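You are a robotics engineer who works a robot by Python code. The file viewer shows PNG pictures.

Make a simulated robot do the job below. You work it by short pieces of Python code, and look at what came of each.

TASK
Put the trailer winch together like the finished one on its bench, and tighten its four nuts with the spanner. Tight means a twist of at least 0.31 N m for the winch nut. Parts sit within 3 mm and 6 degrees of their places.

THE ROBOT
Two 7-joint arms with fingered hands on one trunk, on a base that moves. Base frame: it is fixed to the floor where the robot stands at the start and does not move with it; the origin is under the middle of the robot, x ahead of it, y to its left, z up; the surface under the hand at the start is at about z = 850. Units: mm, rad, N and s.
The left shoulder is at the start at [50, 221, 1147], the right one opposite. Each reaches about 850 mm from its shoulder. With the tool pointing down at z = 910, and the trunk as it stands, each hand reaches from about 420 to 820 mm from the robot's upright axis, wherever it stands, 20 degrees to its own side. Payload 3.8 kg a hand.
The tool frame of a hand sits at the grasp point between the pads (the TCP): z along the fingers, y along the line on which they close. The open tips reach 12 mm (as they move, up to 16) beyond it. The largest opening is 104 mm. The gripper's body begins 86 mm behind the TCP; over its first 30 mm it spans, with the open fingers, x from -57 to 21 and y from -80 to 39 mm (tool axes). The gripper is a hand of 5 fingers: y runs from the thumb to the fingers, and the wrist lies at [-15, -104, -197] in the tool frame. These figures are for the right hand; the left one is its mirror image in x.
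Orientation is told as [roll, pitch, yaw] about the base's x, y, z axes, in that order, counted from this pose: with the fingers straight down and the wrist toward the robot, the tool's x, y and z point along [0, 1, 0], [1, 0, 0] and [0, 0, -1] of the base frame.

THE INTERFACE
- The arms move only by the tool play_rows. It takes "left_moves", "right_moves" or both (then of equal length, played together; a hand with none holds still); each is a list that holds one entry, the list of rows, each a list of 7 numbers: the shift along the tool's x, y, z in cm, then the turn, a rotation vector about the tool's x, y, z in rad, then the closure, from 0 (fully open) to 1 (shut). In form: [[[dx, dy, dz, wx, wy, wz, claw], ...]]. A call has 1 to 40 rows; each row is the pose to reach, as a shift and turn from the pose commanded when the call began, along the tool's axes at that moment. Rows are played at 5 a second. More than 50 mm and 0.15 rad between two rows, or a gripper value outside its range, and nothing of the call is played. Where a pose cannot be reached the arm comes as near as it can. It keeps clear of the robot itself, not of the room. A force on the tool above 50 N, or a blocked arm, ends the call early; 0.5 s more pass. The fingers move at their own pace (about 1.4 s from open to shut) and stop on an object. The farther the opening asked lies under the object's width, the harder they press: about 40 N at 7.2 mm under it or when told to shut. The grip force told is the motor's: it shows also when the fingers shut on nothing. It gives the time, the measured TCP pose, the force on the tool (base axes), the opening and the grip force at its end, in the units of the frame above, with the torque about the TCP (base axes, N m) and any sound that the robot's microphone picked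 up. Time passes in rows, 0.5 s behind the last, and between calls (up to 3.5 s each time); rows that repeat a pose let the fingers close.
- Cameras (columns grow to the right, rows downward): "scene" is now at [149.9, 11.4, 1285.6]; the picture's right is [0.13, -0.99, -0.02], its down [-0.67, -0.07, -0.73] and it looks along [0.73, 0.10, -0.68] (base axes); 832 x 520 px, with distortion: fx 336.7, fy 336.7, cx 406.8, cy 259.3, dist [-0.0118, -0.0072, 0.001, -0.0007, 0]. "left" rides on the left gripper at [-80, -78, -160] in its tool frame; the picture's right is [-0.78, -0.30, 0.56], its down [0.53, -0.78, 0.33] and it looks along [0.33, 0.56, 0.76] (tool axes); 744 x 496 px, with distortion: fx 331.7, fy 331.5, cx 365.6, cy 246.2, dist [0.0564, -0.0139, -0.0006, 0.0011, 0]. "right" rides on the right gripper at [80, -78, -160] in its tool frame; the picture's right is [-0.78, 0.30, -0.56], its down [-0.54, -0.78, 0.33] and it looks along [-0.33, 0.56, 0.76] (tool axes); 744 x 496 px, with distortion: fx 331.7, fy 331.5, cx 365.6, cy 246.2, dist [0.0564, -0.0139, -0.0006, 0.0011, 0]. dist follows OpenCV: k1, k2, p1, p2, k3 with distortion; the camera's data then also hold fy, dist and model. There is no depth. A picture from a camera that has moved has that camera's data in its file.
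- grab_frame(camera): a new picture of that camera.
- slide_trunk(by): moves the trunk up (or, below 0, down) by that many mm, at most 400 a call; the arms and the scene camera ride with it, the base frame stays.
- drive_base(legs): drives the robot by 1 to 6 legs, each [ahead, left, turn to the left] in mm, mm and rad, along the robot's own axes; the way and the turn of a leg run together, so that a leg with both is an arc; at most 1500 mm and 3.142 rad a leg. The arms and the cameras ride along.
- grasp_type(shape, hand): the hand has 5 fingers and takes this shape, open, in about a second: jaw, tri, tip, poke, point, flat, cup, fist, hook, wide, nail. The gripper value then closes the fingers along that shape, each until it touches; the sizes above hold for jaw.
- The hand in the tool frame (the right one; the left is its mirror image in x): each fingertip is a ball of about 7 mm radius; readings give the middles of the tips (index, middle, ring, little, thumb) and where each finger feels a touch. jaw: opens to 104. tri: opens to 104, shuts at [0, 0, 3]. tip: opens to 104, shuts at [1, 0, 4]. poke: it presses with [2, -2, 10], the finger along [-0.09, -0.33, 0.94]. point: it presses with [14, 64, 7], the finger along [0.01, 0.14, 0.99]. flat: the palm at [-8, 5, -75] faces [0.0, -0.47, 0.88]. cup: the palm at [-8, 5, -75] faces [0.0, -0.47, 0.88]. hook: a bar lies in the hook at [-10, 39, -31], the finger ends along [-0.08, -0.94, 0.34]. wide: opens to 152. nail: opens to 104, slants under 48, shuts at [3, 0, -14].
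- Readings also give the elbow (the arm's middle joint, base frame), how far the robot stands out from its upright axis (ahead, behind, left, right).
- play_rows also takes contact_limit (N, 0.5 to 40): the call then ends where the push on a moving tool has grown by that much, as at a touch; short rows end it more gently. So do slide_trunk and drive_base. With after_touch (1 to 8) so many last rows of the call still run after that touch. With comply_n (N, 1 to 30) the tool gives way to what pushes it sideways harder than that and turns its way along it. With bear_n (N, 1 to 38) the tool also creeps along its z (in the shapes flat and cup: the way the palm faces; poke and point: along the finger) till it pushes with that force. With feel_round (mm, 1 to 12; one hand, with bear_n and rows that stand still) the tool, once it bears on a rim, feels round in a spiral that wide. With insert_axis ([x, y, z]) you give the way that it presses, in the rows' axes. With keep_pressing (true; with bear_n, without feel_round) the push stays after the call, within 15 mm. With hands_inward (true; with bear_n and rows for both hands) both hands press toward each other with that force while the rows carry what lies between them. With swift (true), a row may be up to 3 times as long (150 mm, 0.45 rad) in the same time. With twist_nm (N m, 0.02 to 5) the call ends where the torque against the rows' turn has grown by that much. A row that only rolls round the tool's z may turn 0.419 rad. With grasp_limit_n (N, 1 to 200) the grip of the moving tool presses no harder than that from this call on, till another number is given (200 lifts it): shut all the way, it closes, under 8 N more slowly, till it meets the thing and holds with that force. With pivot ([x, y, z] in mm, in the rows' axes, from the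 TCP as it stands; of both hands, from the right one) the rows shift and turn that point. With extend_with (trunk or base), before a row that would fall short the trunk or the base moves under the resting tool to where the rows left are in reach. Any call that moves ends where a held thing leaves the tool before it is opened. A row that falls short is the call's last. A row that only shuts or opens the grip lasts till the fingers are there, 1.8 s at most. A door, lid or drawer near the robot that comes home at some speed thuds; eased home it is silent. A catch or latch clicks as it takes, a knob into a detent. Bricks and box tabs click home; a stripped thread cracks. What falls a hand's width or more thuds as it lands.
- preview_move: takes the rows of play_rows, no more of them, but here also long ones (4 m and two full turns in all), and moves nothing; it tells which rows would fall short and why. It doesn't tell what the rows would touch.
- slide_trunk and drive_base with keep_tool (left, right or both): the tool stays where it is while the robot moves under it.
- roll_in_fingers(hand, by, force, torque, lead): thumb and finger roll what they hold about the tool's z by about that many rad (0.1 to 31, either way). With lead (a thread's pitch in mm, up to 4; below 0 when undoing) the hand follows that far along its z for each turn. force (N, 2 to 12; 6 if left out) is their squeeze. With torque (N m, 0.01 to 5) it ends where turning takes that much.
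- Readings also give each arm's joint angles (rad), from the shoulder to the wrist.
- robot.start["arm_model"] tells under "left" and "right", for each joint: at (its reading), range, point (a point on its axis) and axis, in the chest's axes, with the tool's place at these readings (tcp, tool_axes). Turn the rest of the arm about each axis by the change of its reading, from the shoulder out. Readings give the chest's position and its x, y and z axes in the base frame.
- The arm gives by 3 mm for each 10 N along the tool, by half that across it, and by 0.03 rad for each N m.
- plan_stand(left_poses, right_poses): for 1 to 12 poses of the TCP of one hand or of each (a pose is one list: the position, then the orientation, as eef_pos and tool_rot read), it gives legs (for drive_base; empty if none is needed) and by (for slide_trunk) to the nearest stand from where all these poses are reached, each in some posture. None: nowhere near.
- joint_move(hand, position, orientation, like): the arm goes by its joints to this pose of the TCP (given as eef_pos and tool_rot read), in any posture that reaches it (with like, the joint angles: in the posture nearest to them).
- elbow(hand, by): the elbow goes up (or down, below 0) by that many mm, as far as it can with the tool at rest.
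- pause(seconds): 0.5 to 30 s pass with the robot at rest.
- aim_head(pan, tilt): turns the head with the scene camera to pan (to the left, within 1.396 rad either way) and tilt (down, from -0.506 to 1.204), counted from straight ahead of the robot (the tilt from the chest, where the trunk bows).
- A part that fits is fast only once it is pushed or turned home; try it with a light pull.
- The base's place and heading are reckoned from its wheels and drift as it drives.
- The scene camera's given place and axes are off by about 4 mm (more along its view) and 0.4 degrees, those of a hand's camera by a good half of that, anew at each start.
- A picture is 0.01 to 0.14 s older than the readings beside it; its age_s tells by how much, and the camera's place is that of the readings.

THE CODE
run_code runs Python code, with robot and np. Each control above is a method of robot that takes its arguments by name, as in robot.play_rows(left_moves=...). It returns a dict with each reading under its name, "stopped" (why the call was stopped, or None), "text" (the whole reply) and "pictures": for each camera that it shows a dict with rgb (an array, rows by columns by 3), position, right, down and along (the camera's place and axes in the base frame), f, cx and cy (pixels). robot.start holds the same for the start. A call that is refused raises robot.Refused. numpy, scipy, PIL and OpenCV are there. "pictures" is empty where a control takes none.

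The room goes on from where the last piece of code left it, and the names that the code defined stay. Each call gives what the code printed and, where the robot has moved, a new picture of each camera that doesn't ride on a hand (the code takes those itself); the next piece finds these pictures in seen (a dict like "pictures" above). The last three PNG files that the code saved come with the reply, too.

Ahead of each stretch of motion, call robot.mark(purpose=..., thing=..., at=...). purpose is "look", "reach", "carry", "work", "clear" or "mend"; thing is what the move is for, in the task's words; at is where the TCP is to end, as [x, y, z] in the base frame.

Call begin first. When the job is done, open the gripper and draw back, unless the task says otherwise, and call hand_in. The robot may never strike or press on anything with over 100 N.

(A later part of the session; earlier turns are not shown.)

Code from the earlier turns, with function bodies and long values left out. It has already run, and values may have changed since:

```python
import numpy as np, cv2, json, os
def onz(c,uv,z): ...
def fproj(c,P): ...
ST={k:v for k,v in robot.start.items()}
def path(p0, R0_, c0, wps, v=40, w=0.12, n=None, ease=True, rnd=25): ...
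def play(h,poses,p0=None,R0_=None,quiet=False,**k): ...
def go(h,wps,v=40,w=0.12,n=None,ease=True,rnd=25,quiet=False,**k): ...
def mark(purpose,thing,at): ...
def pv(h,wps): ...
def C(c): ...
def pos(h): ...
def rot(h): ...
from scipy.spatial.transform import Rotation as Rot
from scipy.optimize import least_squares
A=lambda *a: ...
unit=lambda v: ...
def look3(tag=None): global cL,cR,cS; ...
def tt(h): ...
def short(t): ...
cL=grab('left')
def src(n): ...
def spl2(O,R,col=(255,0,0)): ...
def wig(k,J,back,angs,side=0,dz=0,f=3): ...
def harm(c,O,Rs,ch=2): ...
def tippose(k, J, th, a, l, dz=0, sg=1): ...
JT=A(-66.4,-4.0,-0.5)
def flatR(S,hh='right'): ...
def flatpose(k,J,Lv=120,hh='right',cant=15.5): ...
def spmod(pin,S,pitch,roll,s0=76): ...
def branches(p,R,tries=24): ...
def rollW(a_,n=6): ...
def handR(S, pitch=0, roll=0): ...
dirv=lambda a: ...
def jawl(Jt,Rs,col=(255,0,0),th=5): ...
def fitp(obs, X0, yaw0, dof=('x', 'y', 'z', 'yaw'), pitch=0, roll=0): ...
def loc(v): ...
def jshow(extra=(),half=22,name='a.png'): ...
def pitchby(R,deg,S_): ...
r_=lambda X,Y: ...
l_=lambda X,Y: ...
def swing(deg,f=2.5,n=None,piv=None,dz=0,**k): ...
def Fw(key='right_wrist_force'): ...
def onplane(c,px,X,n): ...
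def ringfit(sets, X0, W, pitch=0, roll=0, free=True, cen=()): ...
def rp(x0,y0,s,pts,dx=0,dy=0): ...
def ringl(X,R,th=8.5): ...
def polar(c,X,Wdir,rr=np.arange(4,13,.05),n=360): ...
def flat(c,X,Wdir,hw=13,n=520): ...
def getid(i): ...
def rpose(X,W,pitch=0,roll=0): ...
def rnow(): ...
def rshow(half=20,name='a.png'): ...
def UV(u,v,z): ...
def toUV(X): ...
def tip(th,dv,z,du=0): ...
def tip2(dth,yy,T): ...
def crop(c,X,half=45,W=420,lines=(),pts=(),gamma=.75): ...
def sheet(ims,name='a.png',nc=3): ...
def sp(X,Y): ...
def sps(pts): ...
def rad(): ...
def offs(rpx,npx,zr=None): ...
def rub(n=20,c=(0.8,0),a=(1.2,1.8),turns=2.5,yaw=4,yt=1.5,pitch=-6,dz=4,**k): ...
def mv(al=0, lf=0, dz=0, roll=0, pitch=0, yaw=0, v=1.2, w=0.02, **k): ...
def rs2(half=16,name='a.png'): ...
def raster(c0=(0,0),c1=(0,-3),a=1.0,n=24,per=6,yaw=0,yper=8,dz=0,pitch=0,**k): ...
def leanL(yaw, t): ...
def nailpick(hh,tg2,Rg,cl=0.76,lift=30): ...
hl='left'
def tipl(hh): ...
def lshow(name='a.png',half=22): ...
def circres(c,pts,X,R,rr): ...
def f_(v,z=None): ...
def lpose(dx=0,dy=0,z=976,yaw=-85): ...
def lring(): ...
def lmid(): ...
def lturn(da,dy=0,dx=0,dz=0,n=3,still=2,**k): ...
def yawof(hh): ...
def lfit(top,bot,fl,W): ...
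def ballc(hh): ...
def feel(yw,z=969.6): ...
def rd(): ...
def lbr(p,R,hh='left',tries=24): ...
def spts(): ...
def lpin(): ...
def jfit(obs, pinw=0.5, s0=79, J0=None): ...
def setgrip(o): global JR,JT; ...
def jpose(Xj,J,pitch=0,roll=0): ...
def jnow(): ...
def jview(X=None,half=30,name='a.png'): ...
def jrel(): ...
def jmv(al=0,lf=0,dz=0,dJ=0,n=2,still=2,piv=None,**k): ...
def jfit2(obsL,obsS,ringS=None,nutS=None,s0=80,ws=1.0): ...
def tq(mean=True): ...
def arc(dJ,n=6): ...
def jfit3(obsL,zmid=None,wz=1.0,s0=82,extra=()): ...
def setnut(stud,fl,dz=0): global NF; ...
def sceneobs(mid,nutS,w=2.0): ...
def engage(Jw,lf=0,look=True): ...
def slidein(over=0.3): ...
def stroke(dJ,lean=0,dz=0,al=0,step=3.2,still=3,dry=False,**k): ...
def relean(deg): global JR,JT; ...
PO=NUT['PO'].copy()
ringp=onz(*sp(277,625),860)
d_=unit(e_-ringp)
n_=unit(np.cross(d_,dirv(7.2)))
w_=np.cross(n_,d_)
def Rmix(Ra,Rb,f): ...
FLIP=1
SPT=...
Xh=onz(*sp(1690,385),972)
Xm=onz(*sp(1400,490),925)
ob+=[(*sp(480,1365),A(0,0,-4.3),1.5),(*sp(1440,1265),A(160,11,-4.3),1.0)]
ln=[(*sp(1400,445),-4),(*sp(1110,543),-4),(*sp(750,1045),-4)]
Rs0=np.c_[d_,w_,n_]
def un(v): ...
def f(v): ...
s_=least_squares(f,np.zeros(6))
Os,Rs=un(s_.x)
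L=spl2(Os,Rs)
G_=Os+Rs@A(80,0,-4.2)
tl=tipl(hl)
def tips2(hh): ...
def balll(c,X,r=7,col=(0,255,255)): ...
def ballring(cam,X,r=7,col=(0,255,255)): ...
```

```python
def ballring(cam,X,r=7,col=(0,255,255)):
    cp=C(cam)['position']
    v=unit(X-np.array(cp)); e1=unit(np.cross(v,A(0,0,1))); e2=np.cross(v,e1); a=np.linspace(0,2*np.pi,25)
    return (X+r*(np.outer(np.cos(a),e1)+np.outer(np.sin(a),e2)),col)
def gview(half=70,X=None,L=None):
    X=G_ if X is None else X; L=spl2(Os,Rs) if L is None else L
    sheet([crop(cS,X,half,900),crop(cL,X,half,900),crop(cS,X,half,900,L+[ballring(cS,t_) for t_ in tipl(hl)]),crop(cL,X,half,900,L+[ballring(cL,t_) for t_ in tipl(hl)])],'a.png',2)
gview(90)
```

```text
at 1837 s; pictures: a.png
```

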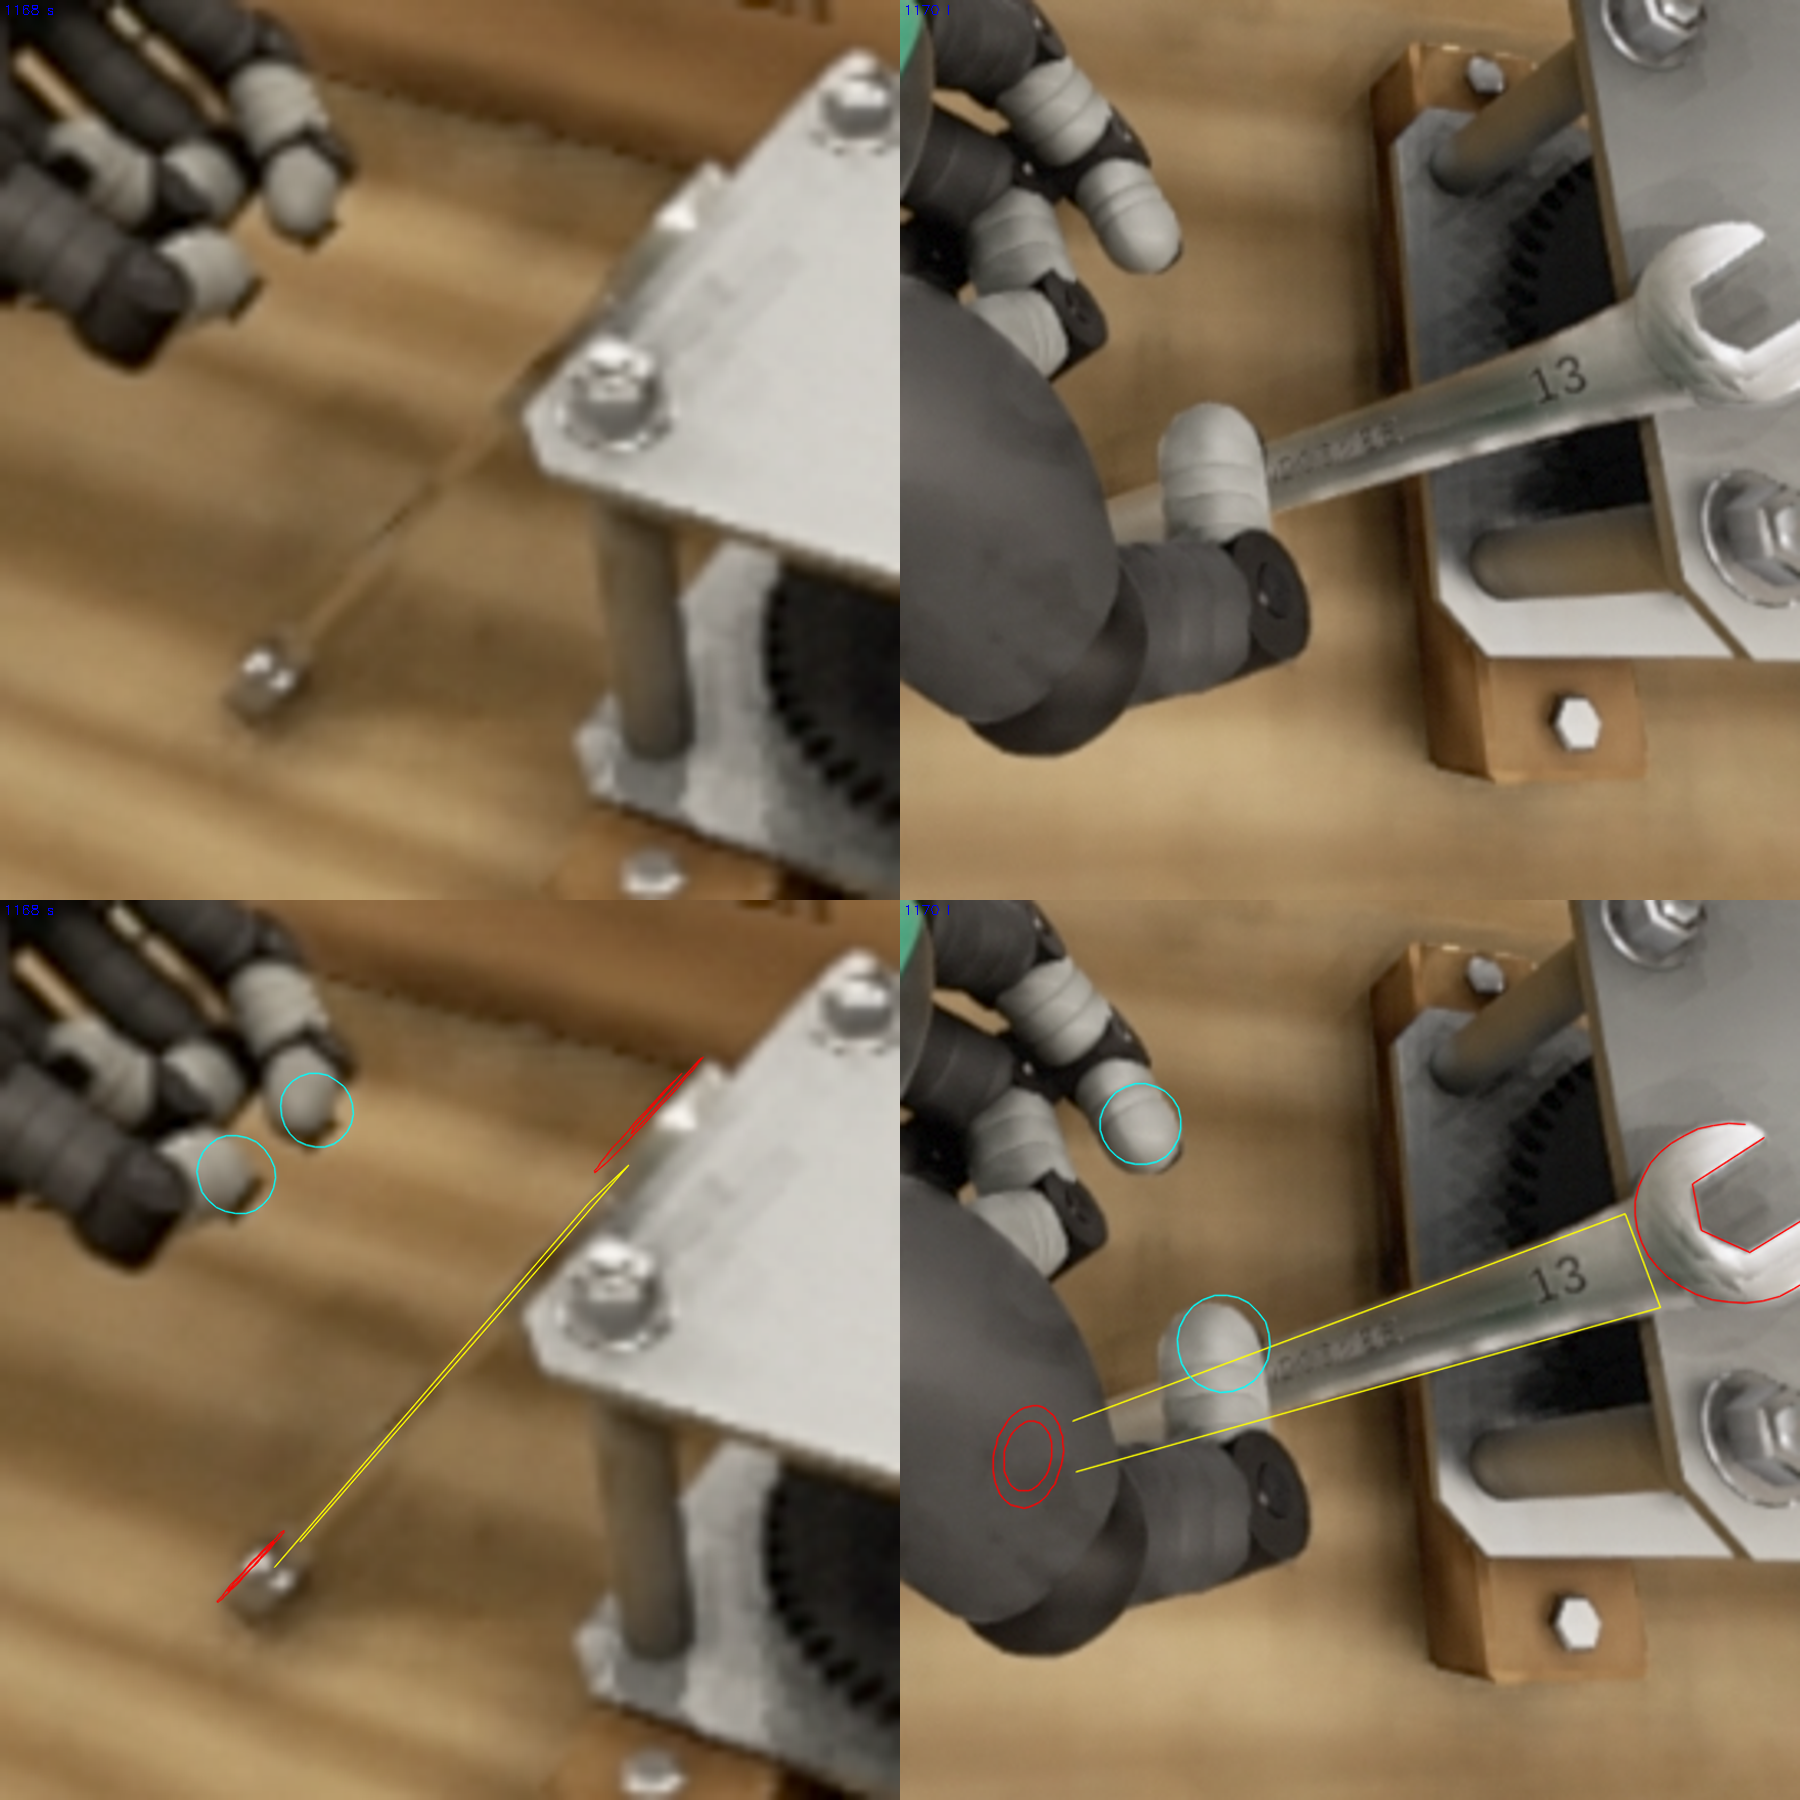

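```python
G_=Os+Rs@A(77,0,-4.2); Rg=np.c_[-Rs[:,0],Rs[:,1],-Rs[:,2]]
tg=G_-Rg@A(-2.6,-1.0,-12.5)-1.5*Rs[:,2]; print(tg,short(pv(hl,[(tg+20*Rs[:,2],Rg),(tg,Rg)])))
mark('reach','spanner',tg)
r=go(hl,[(tg+20*Rs[:,2],Rg,0.74),(tg,Rg,0.74)],v=8,w=0.06,rnd=8,quiet=True); print(r['stopped'],pos(hl)-tg,ST['left_gripper_width'],ST['left_touch'])
look3(); gview(40)
```

```text
[532.06 199.84 910.14] every row is in reach
None [-1.09  0.37  1.16] 25.0 [[-2.7, 4.9, -9.8], None, None, None, [-1.5, -7.3, -8.0]]
at 1839 s; pictures: scene, a.png
```

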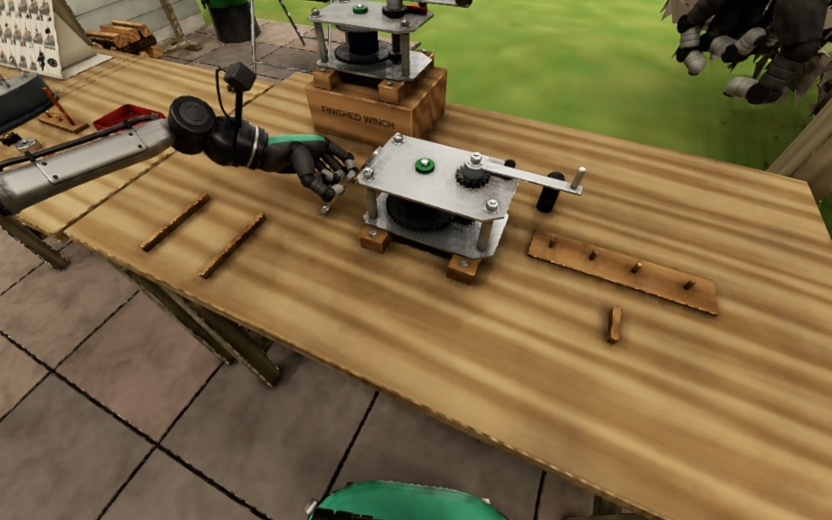

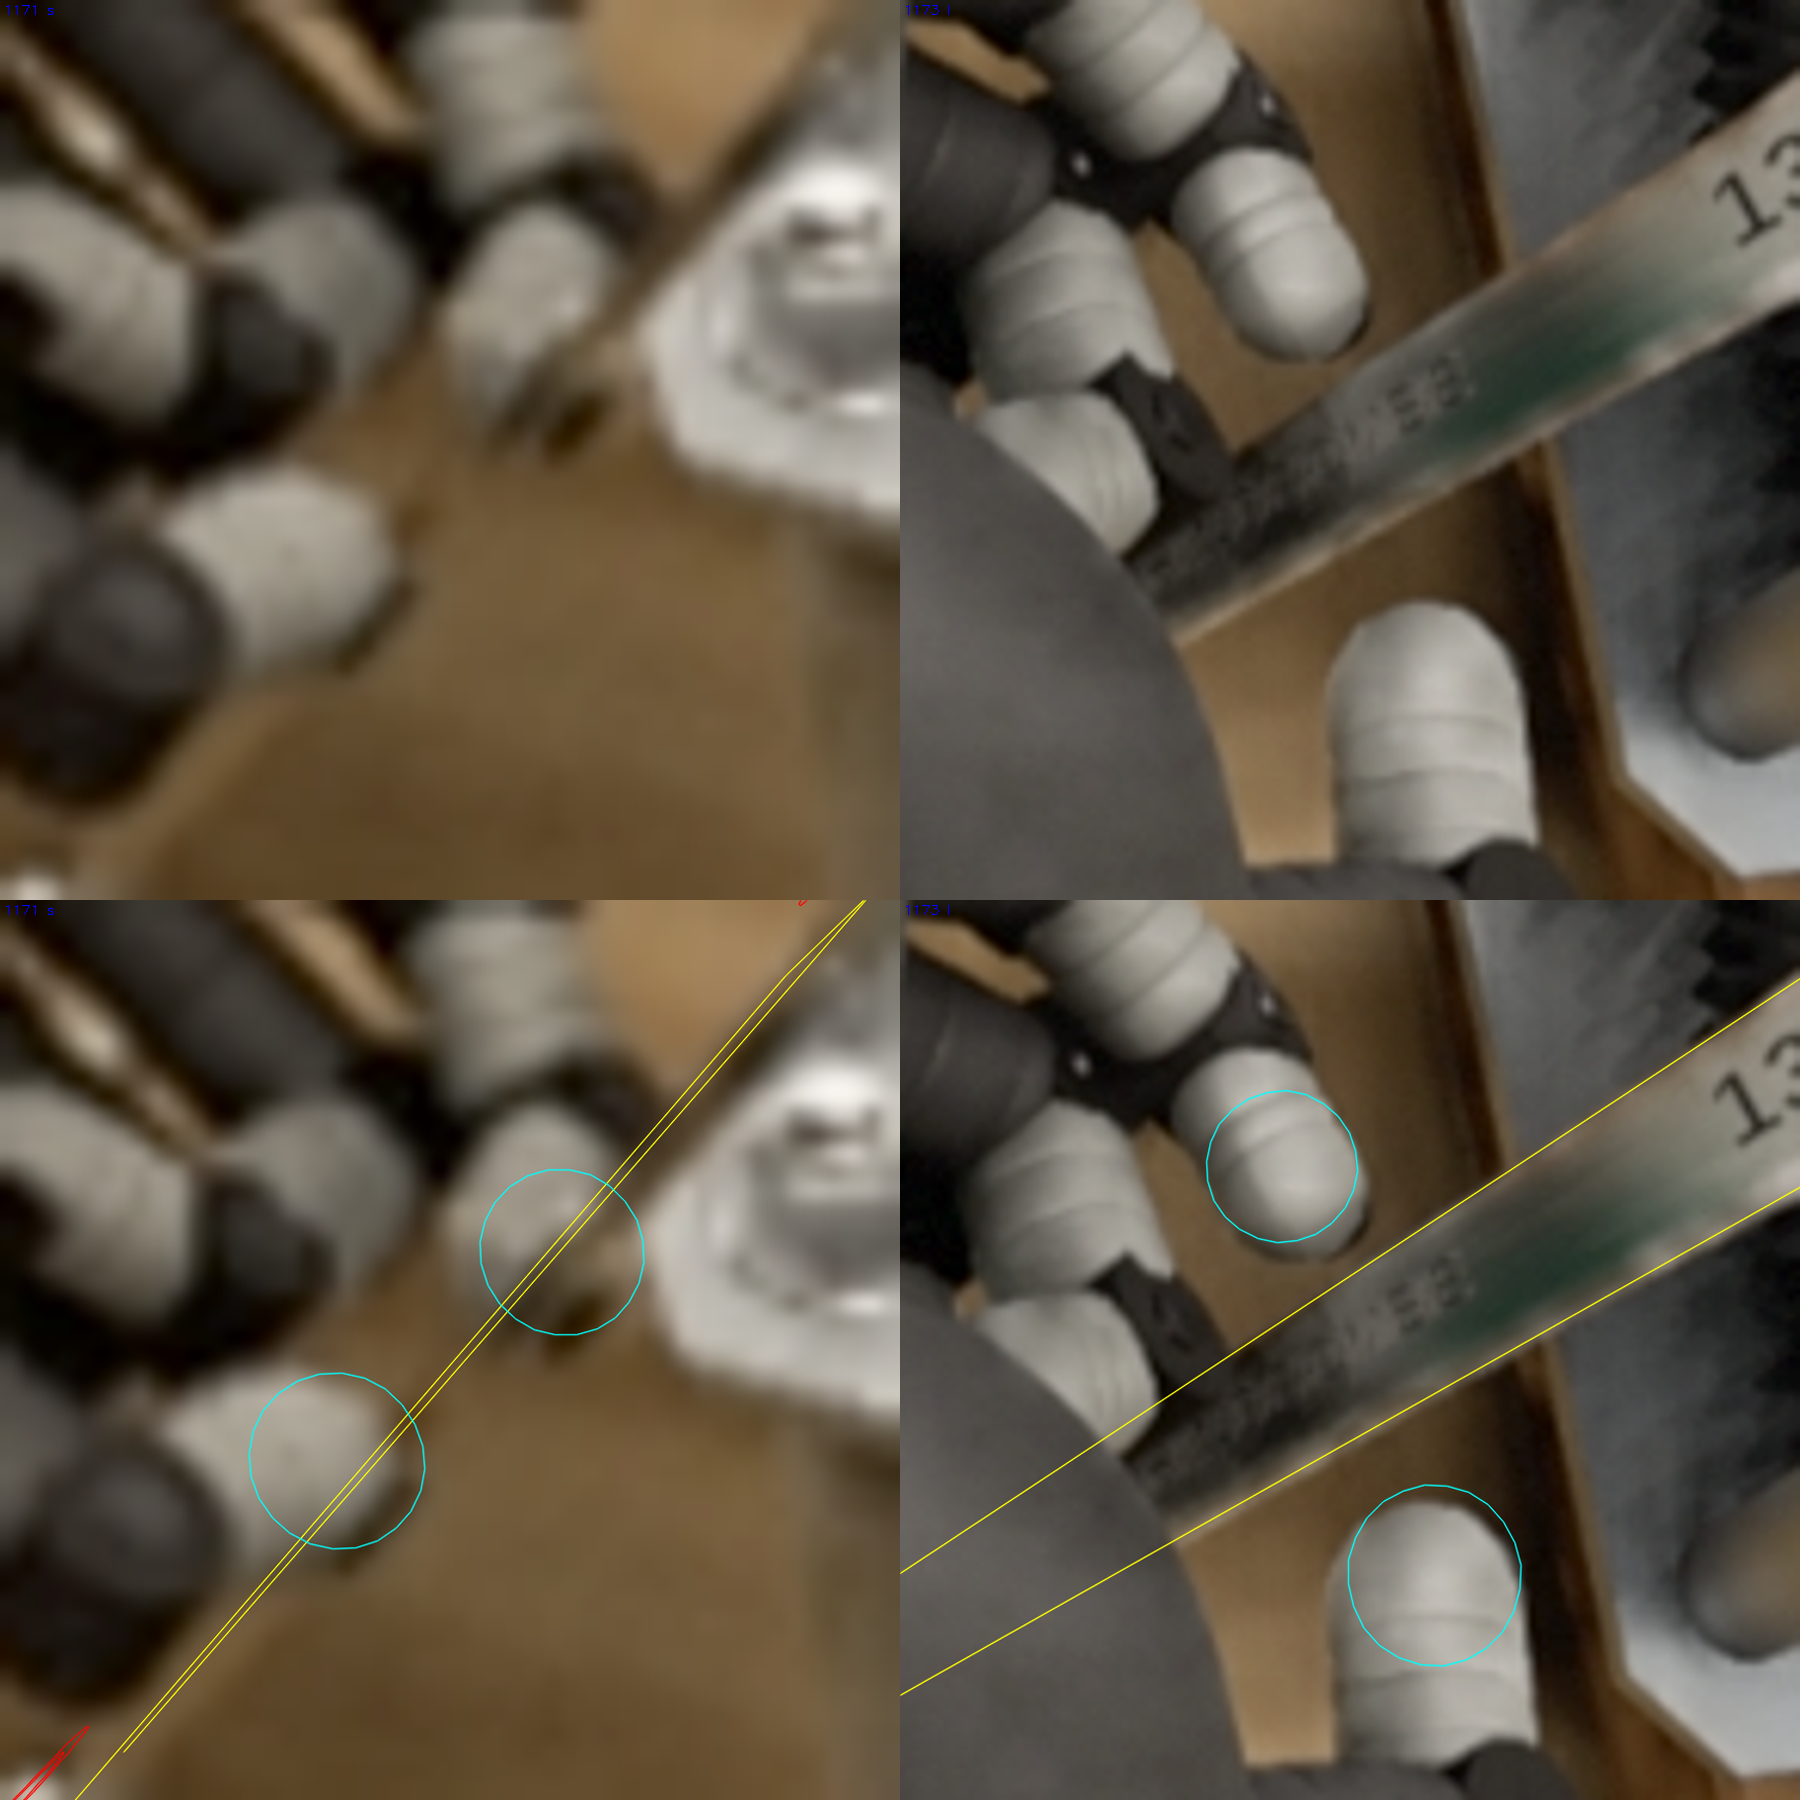

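```python
p1=pos(hl)+1.9*Rs[:,1]-0.7*Rs[:,2]; R1_=rot(hl)
r=play(hl,[(p1,R1_,0.74),(p1,R1_,0.74)]+[(p1,R1_,1)]*3,quiet=True,grasp_limit_n=5)
print(r['stopped'],pos(hl)-p1,ST['left_gripper_width'],ST['left_gripper_force'],ST['left_touch'],ST['left_fingertips'],ST['left_mean force'])
look3(); gview(60,X=Os+Rs@A(105,0,-4))
```

```text
None [-1.34  2.06  0.95] 7.6 5.1 [[-3.8, 5.6, -12.0], None, None, None, [-1.5, -7.4, -9.9]] [[-4.3, 9.3, -14.2], [7.9, -3.2, -52.9], [25.1, -6.7, -60.8], [36.3, -6.8, -66.8], [-2.7, -13.0, -15.1]] [-0.05, 0.74, 0.33]
at 1842 s; pictures: scene, a.png
```

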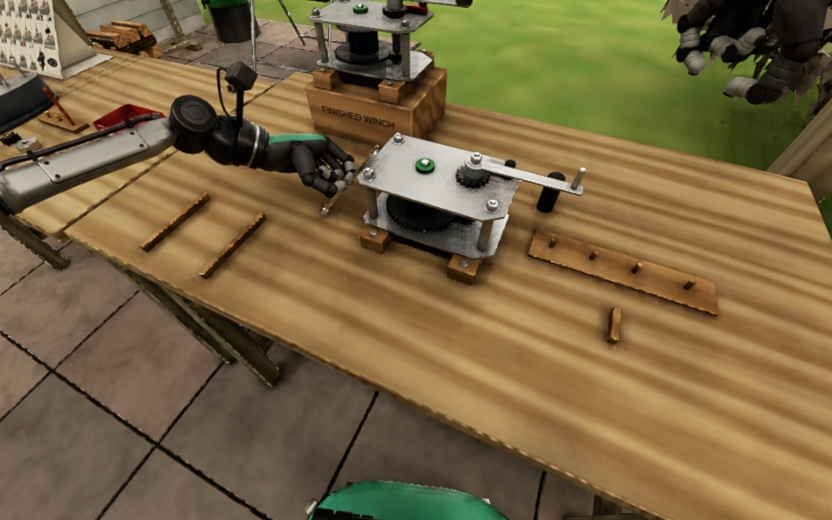

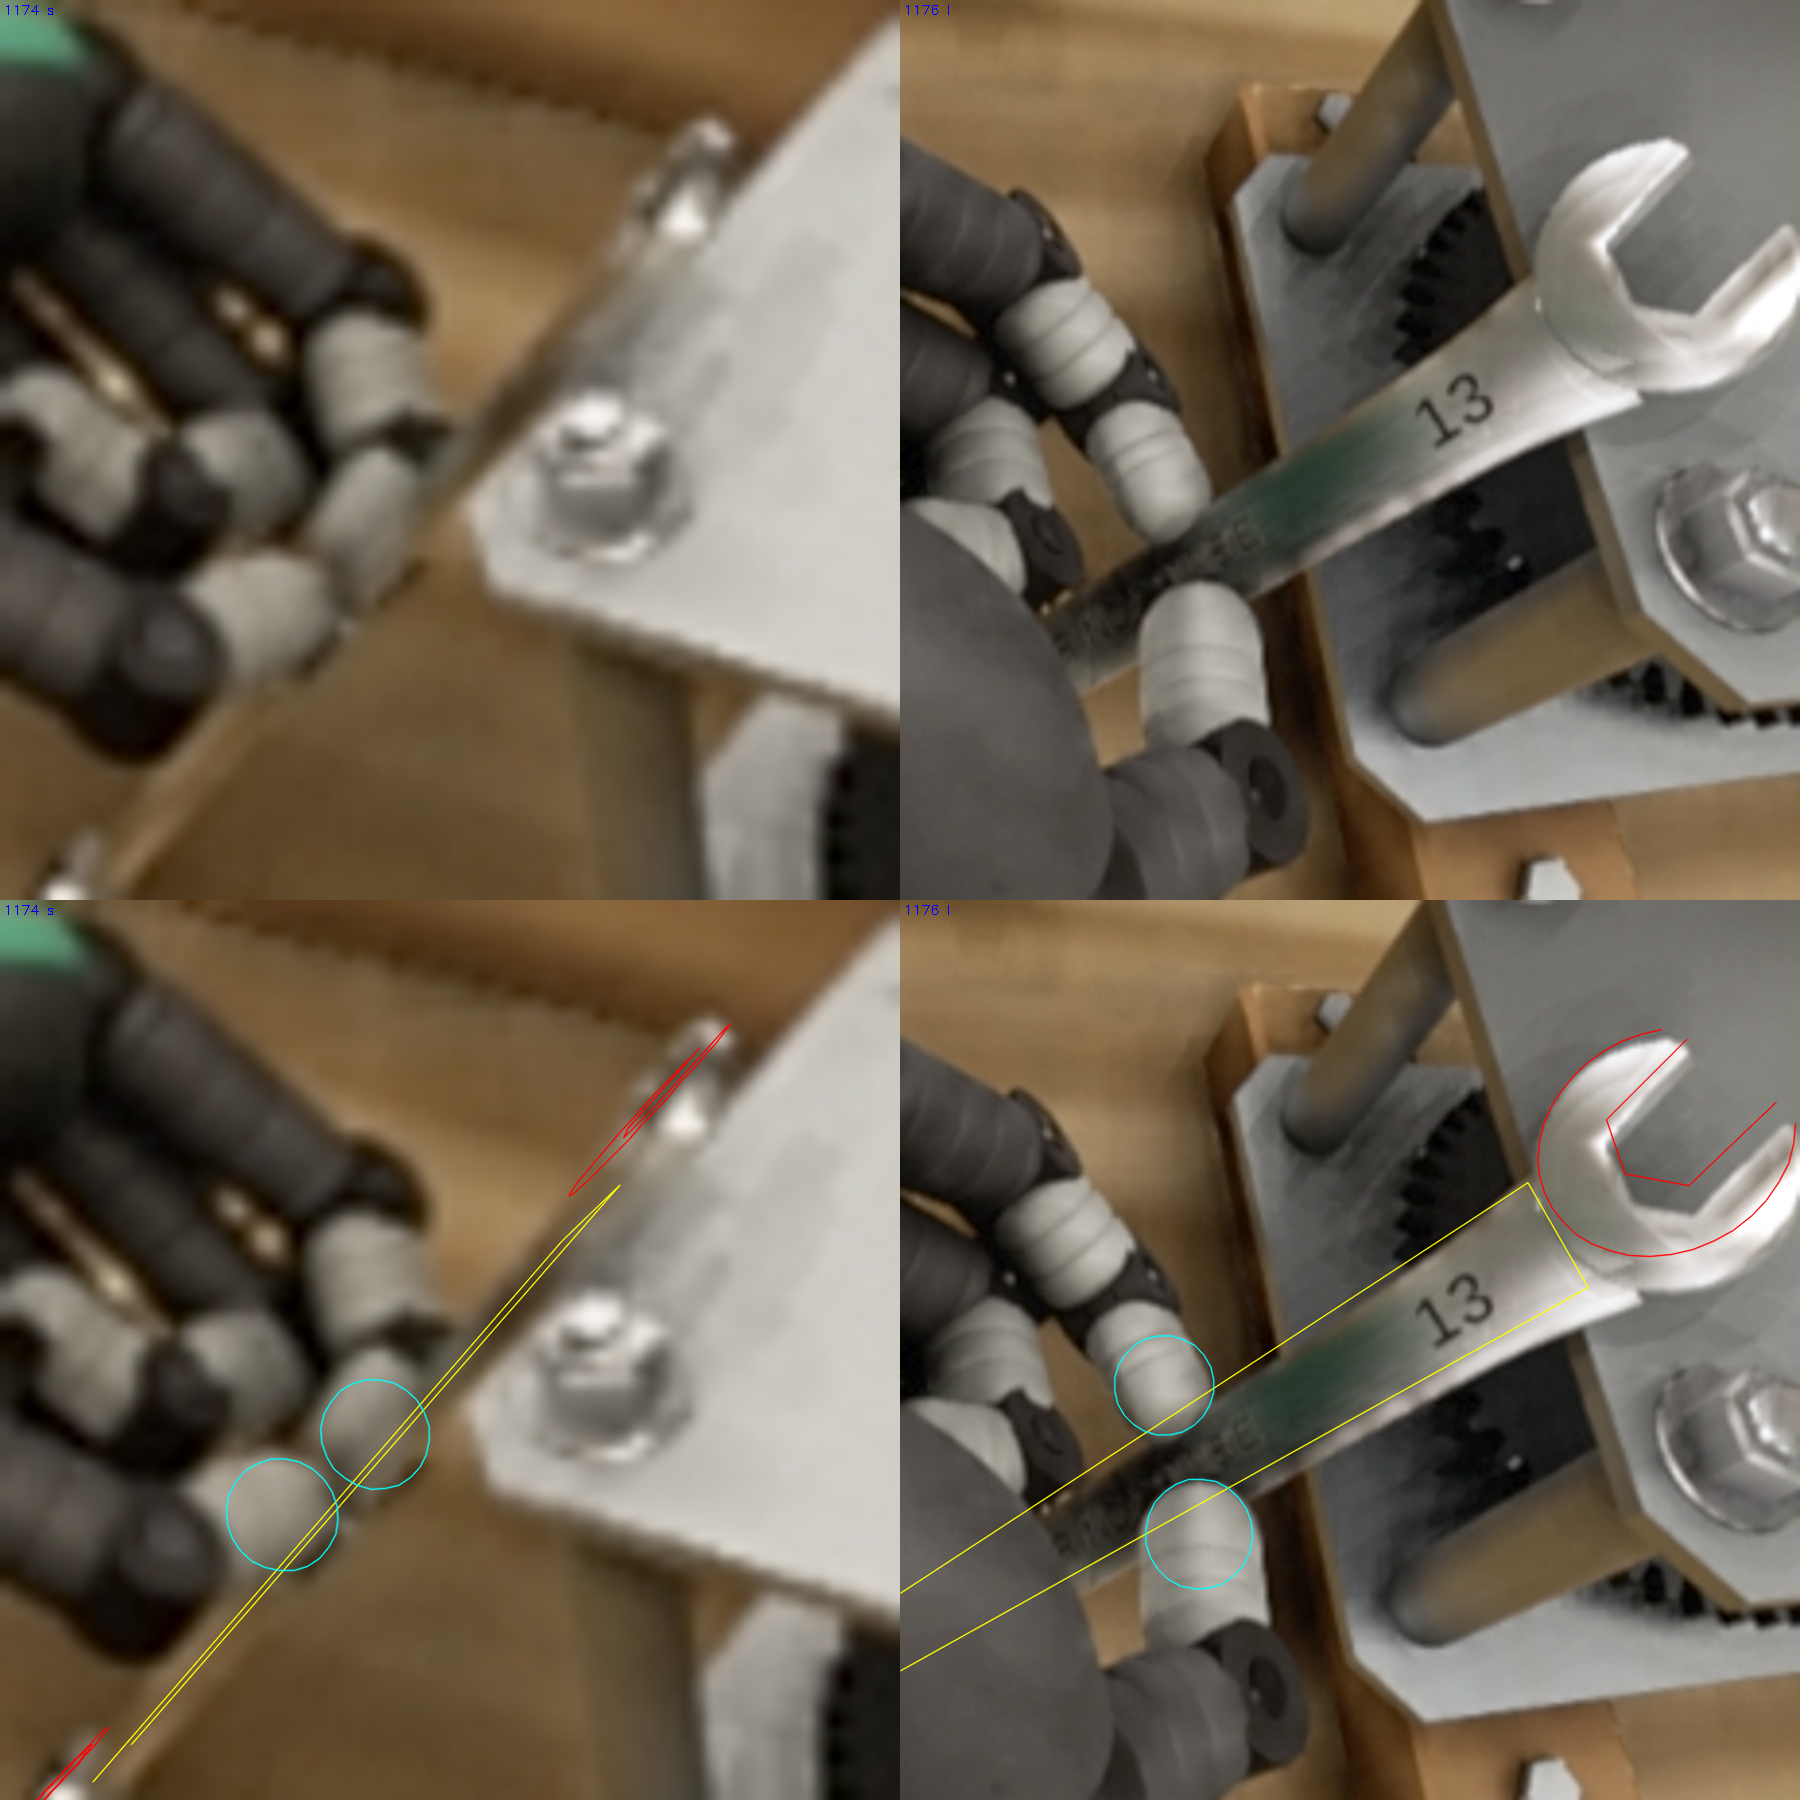

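```python
for nm in ['engage','jmv','jrel']:
    s_=src(nm).replace('Jw-15.5','Jw+15.5*FLIP').replace('Jw+74.5','Jw+90+15.5*FLIP').replace('))-15.5; c=NF','))+15.5*FLIP; c=NF').replace('Jd-15.5','Jd+15.5*FLIP')
    exec(s_); globals()['SRC_'+nm]=s_; print(s_)
Rs2=Rs@Rot.from_euler('x',8,degrees=True).as_matrix()
setgrip((None,Rs2,Os+Rs@A(152.8,1.5,-3.3)))
NF=PO.copy(); Jn=6
for J_ in [20.5,-39.5,-90,-120,-150]:
    p_,R_=jpose(NF,J_); print(J_,p_,short(pv(hl,[jpose(NF+A(-20,60,30),-40),(p_,R_)])))
```

```text
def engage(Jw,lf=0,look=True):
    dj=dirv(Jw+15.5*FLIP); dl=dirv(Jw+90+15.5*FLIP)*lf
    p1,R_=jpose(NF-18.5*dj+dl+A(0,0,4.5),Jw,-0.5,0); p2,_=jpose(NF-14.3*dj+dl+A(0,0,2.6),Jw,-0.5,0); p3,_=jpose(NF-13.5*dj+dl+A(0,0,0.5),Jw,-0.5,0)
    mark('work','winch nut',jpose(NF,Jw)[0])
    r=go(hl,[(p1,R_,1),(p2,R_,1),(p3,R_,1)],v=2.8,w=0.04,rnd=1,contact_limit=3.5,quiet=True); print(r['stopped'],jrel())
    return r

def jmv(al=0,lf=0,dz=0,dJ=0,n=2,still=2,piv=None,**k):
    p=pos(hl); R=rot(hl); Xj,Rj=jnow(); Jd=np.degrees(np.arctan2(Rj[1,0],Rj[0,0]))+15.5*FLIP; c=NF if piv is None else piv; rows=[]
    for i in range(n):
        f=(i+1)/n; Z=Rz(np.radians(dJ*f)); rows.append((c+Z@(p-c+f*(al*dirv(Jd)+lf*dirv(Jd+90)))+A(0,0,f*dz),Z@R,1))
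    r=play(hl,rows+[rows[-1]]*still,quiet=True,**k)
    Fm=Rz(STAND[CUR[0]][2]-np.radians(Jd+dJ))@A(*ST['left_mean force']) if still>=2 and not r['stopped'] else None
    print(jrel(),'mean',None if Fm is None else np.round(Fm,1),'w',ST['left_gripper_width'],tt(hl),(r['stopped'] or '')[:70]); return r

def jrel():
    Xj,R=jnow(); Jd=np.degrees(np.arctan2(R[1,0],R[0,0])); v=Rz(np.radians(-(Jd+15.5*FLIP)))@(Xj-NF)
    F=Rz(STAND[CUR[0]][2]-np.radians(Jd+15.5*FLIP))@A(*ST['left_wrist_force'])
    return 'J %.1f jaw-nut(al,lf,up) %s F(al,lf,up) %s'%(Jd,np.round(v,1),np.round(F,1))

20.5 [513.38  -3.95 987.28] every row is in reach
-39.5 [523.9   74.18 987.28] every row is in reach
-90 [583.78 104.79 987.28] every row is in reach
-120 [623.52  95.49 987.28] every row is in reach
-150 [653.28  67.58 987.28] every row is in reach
at 1842 s; pictures: scene
```

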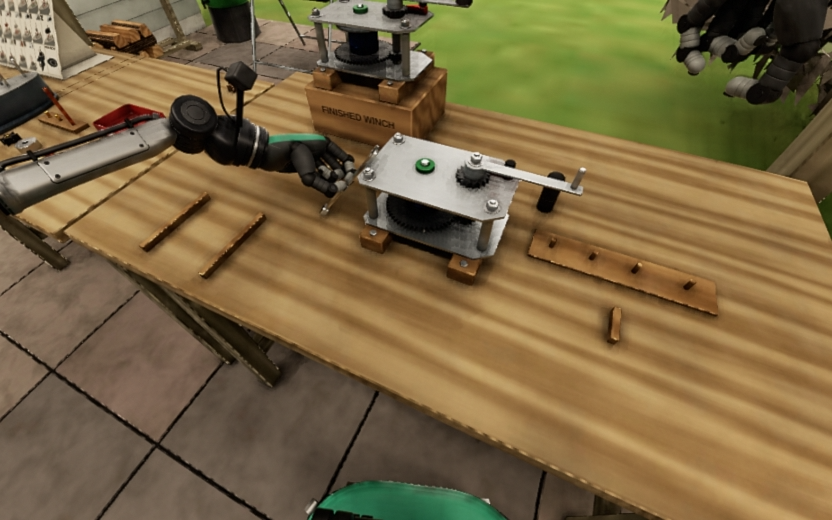

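```python
R0=rot(hl); p0=pos(hl); pH,RH=jpose(NF-23*dirv(-24)+A(0,0,10),-39.5)
p2,R2=jpose(A(566,135,1016),-55)
print(p0,p2,pH)
rows=path(p0,R0,1,[(p0+A(0,7,14),R0,1),(p0+A(-2,12,55),Rmix(R0,R2,0.35),1),(p2,R2,1)],9,0.06,None,True,15)
# clearance of the spanner's jaw and ring along the way
for a_,b_,c_ in rows[::2]:
    Xj=a_+b_@JT; Rj=b_@JR; print(toUV(Xj),toUV(Xj-153*Rj[:,0]),toUV(a_))
mark('carry','spanner',pH)
r=play(hl,rows,quiet=True); print(r['stopped'],tt(hl),ST['left_gripper_width'])
look3(); Xj,Rj=jnow(); gview(100,X=lpin(),L=spl2(Xj-Rj@A(152.8,2.8*FLIP,-4.3),Rj))
```

```text
[531.5 202.1 911.5] [ 518.74  198.1  1003.98] [502.89  83.53 997.28]
[-15.9  73.4 983.3] [-44.4 165.8 864.7] [-31.9 111.2 914.9]
[-14.9  76.5 996. ] [-44.7 171.7 879.9] [-31.6 115.9 928.7]
[ -12.2   72.9 1005.5] [-47.9 178.9 901. ] [-31.8 118.7 943.2]
[  -9.8   68.7 1013.6] [-51.3 184.  922. ] [-32.4 120.2 957.1]
[  -8.1   63.5 1018.3] [-55.3 186.6 940.7] [-33.7 120.  968.2]
[  -7.3   57.2 1019.4] [-60.1 186.3 956.5] [-35.9 117.9 976.2]
[  -6.9   51.1 1019. ] [-64.9 184.5 971.6] [-38.3 115.1 983.3]
[  -6.5   45.9 1018.2] [-69.5 181.8 986.8] [-40.7 112.4 990.4]
[  -6.3   41.7 1017.1] [ -73.9  178.1 1002. ] [-43.1 109.7 997.4]
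[  -6.3   39.  1016.2] [ -77.2  174.5 1014.1] [ -45.   107.5 1003.1]
None [-3.1, 3.9, -11.9] None [-3.4, -8.6, -5.9] 5.4
at 1846 s; pictures: scene, a.png
```

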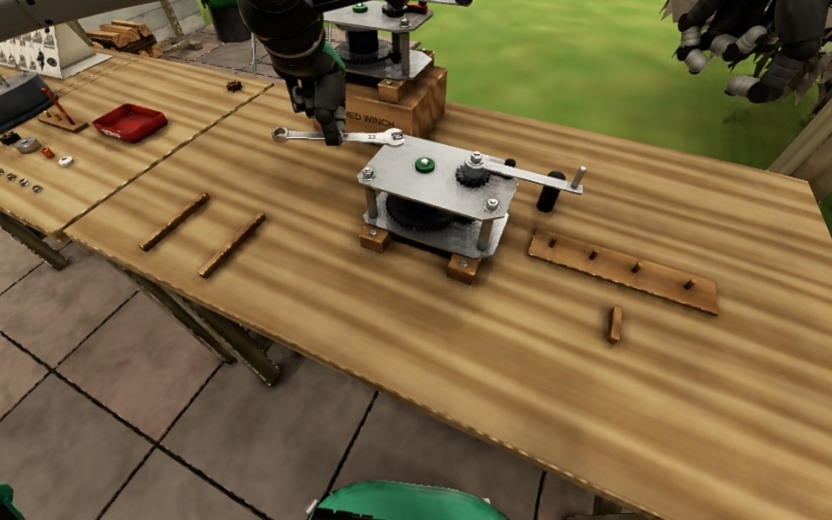

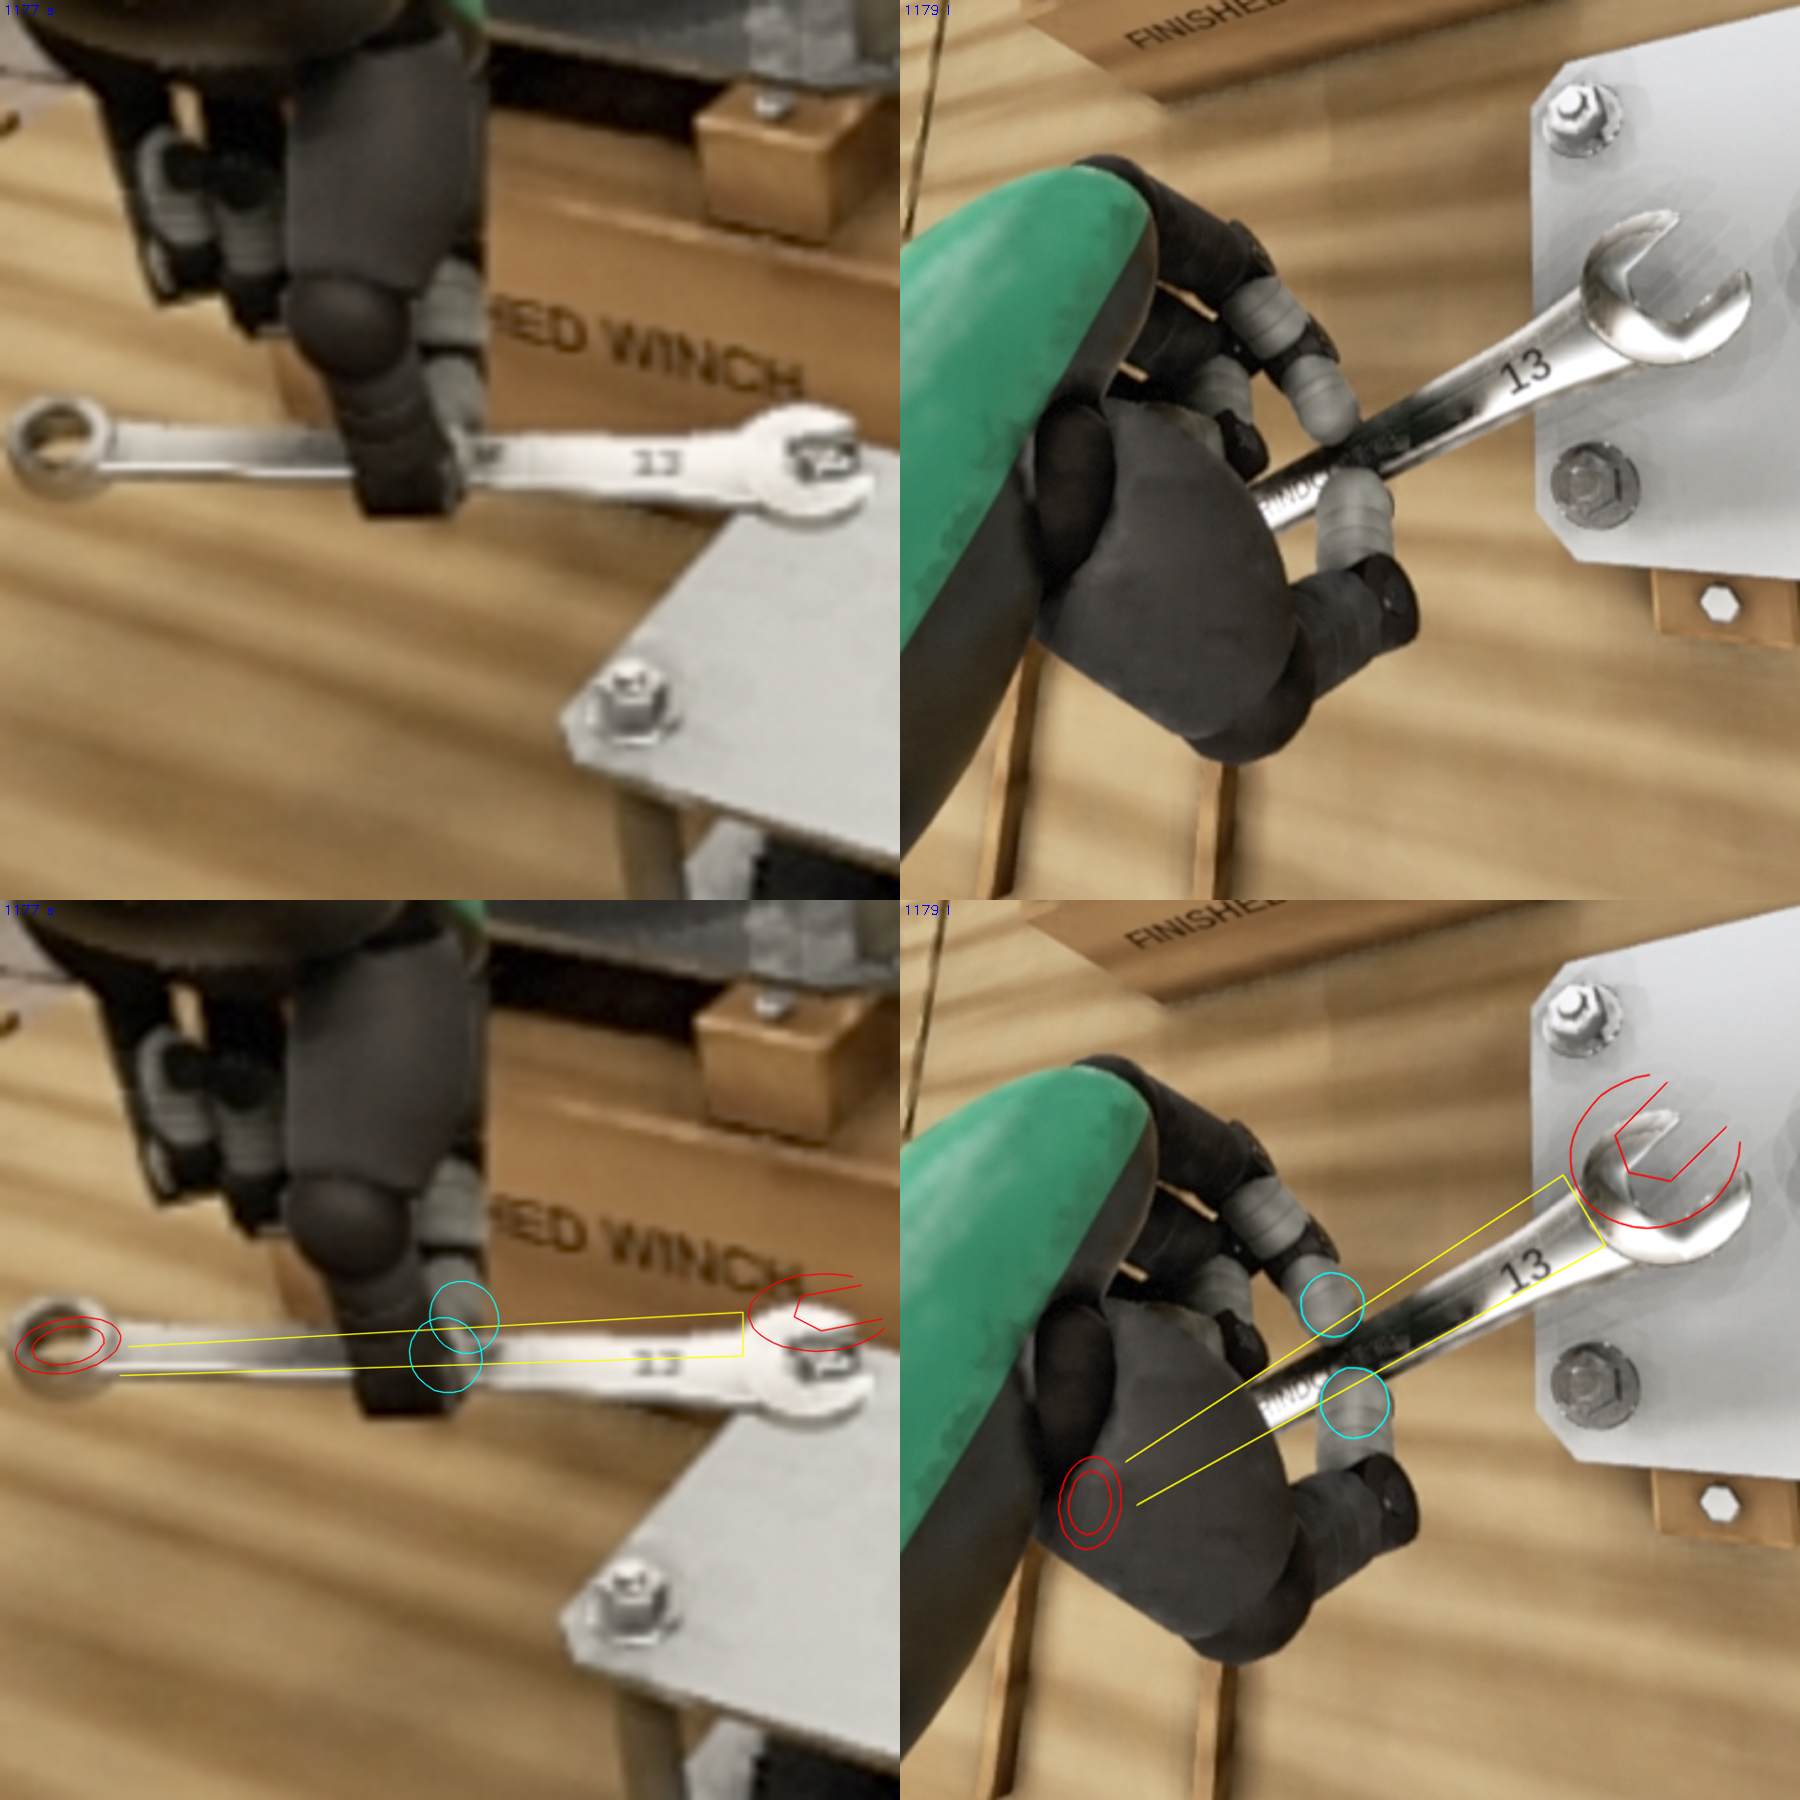

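```python
Xj,Rj=jnow()
sheet([crop(cL,Xj+A(-5,0,-5),25,900),crop(cS,Xj+A(-5,0,-5),30,900),crop(cS,Xj-153*Rj[:,0],25,900),crop(cL,lpin(),25,900)],'a.png',2); print(ST['left_fingertips'])
```

```text
[[-3.9, 9.0, -13.4], [8.5, -2.0, -57.2], [24.5, -5.0, -64.6], [36.9, -6.2, -69.0], [-2.7, -14.4, -15.4]]
at 1846 s; pictures: a.png
```

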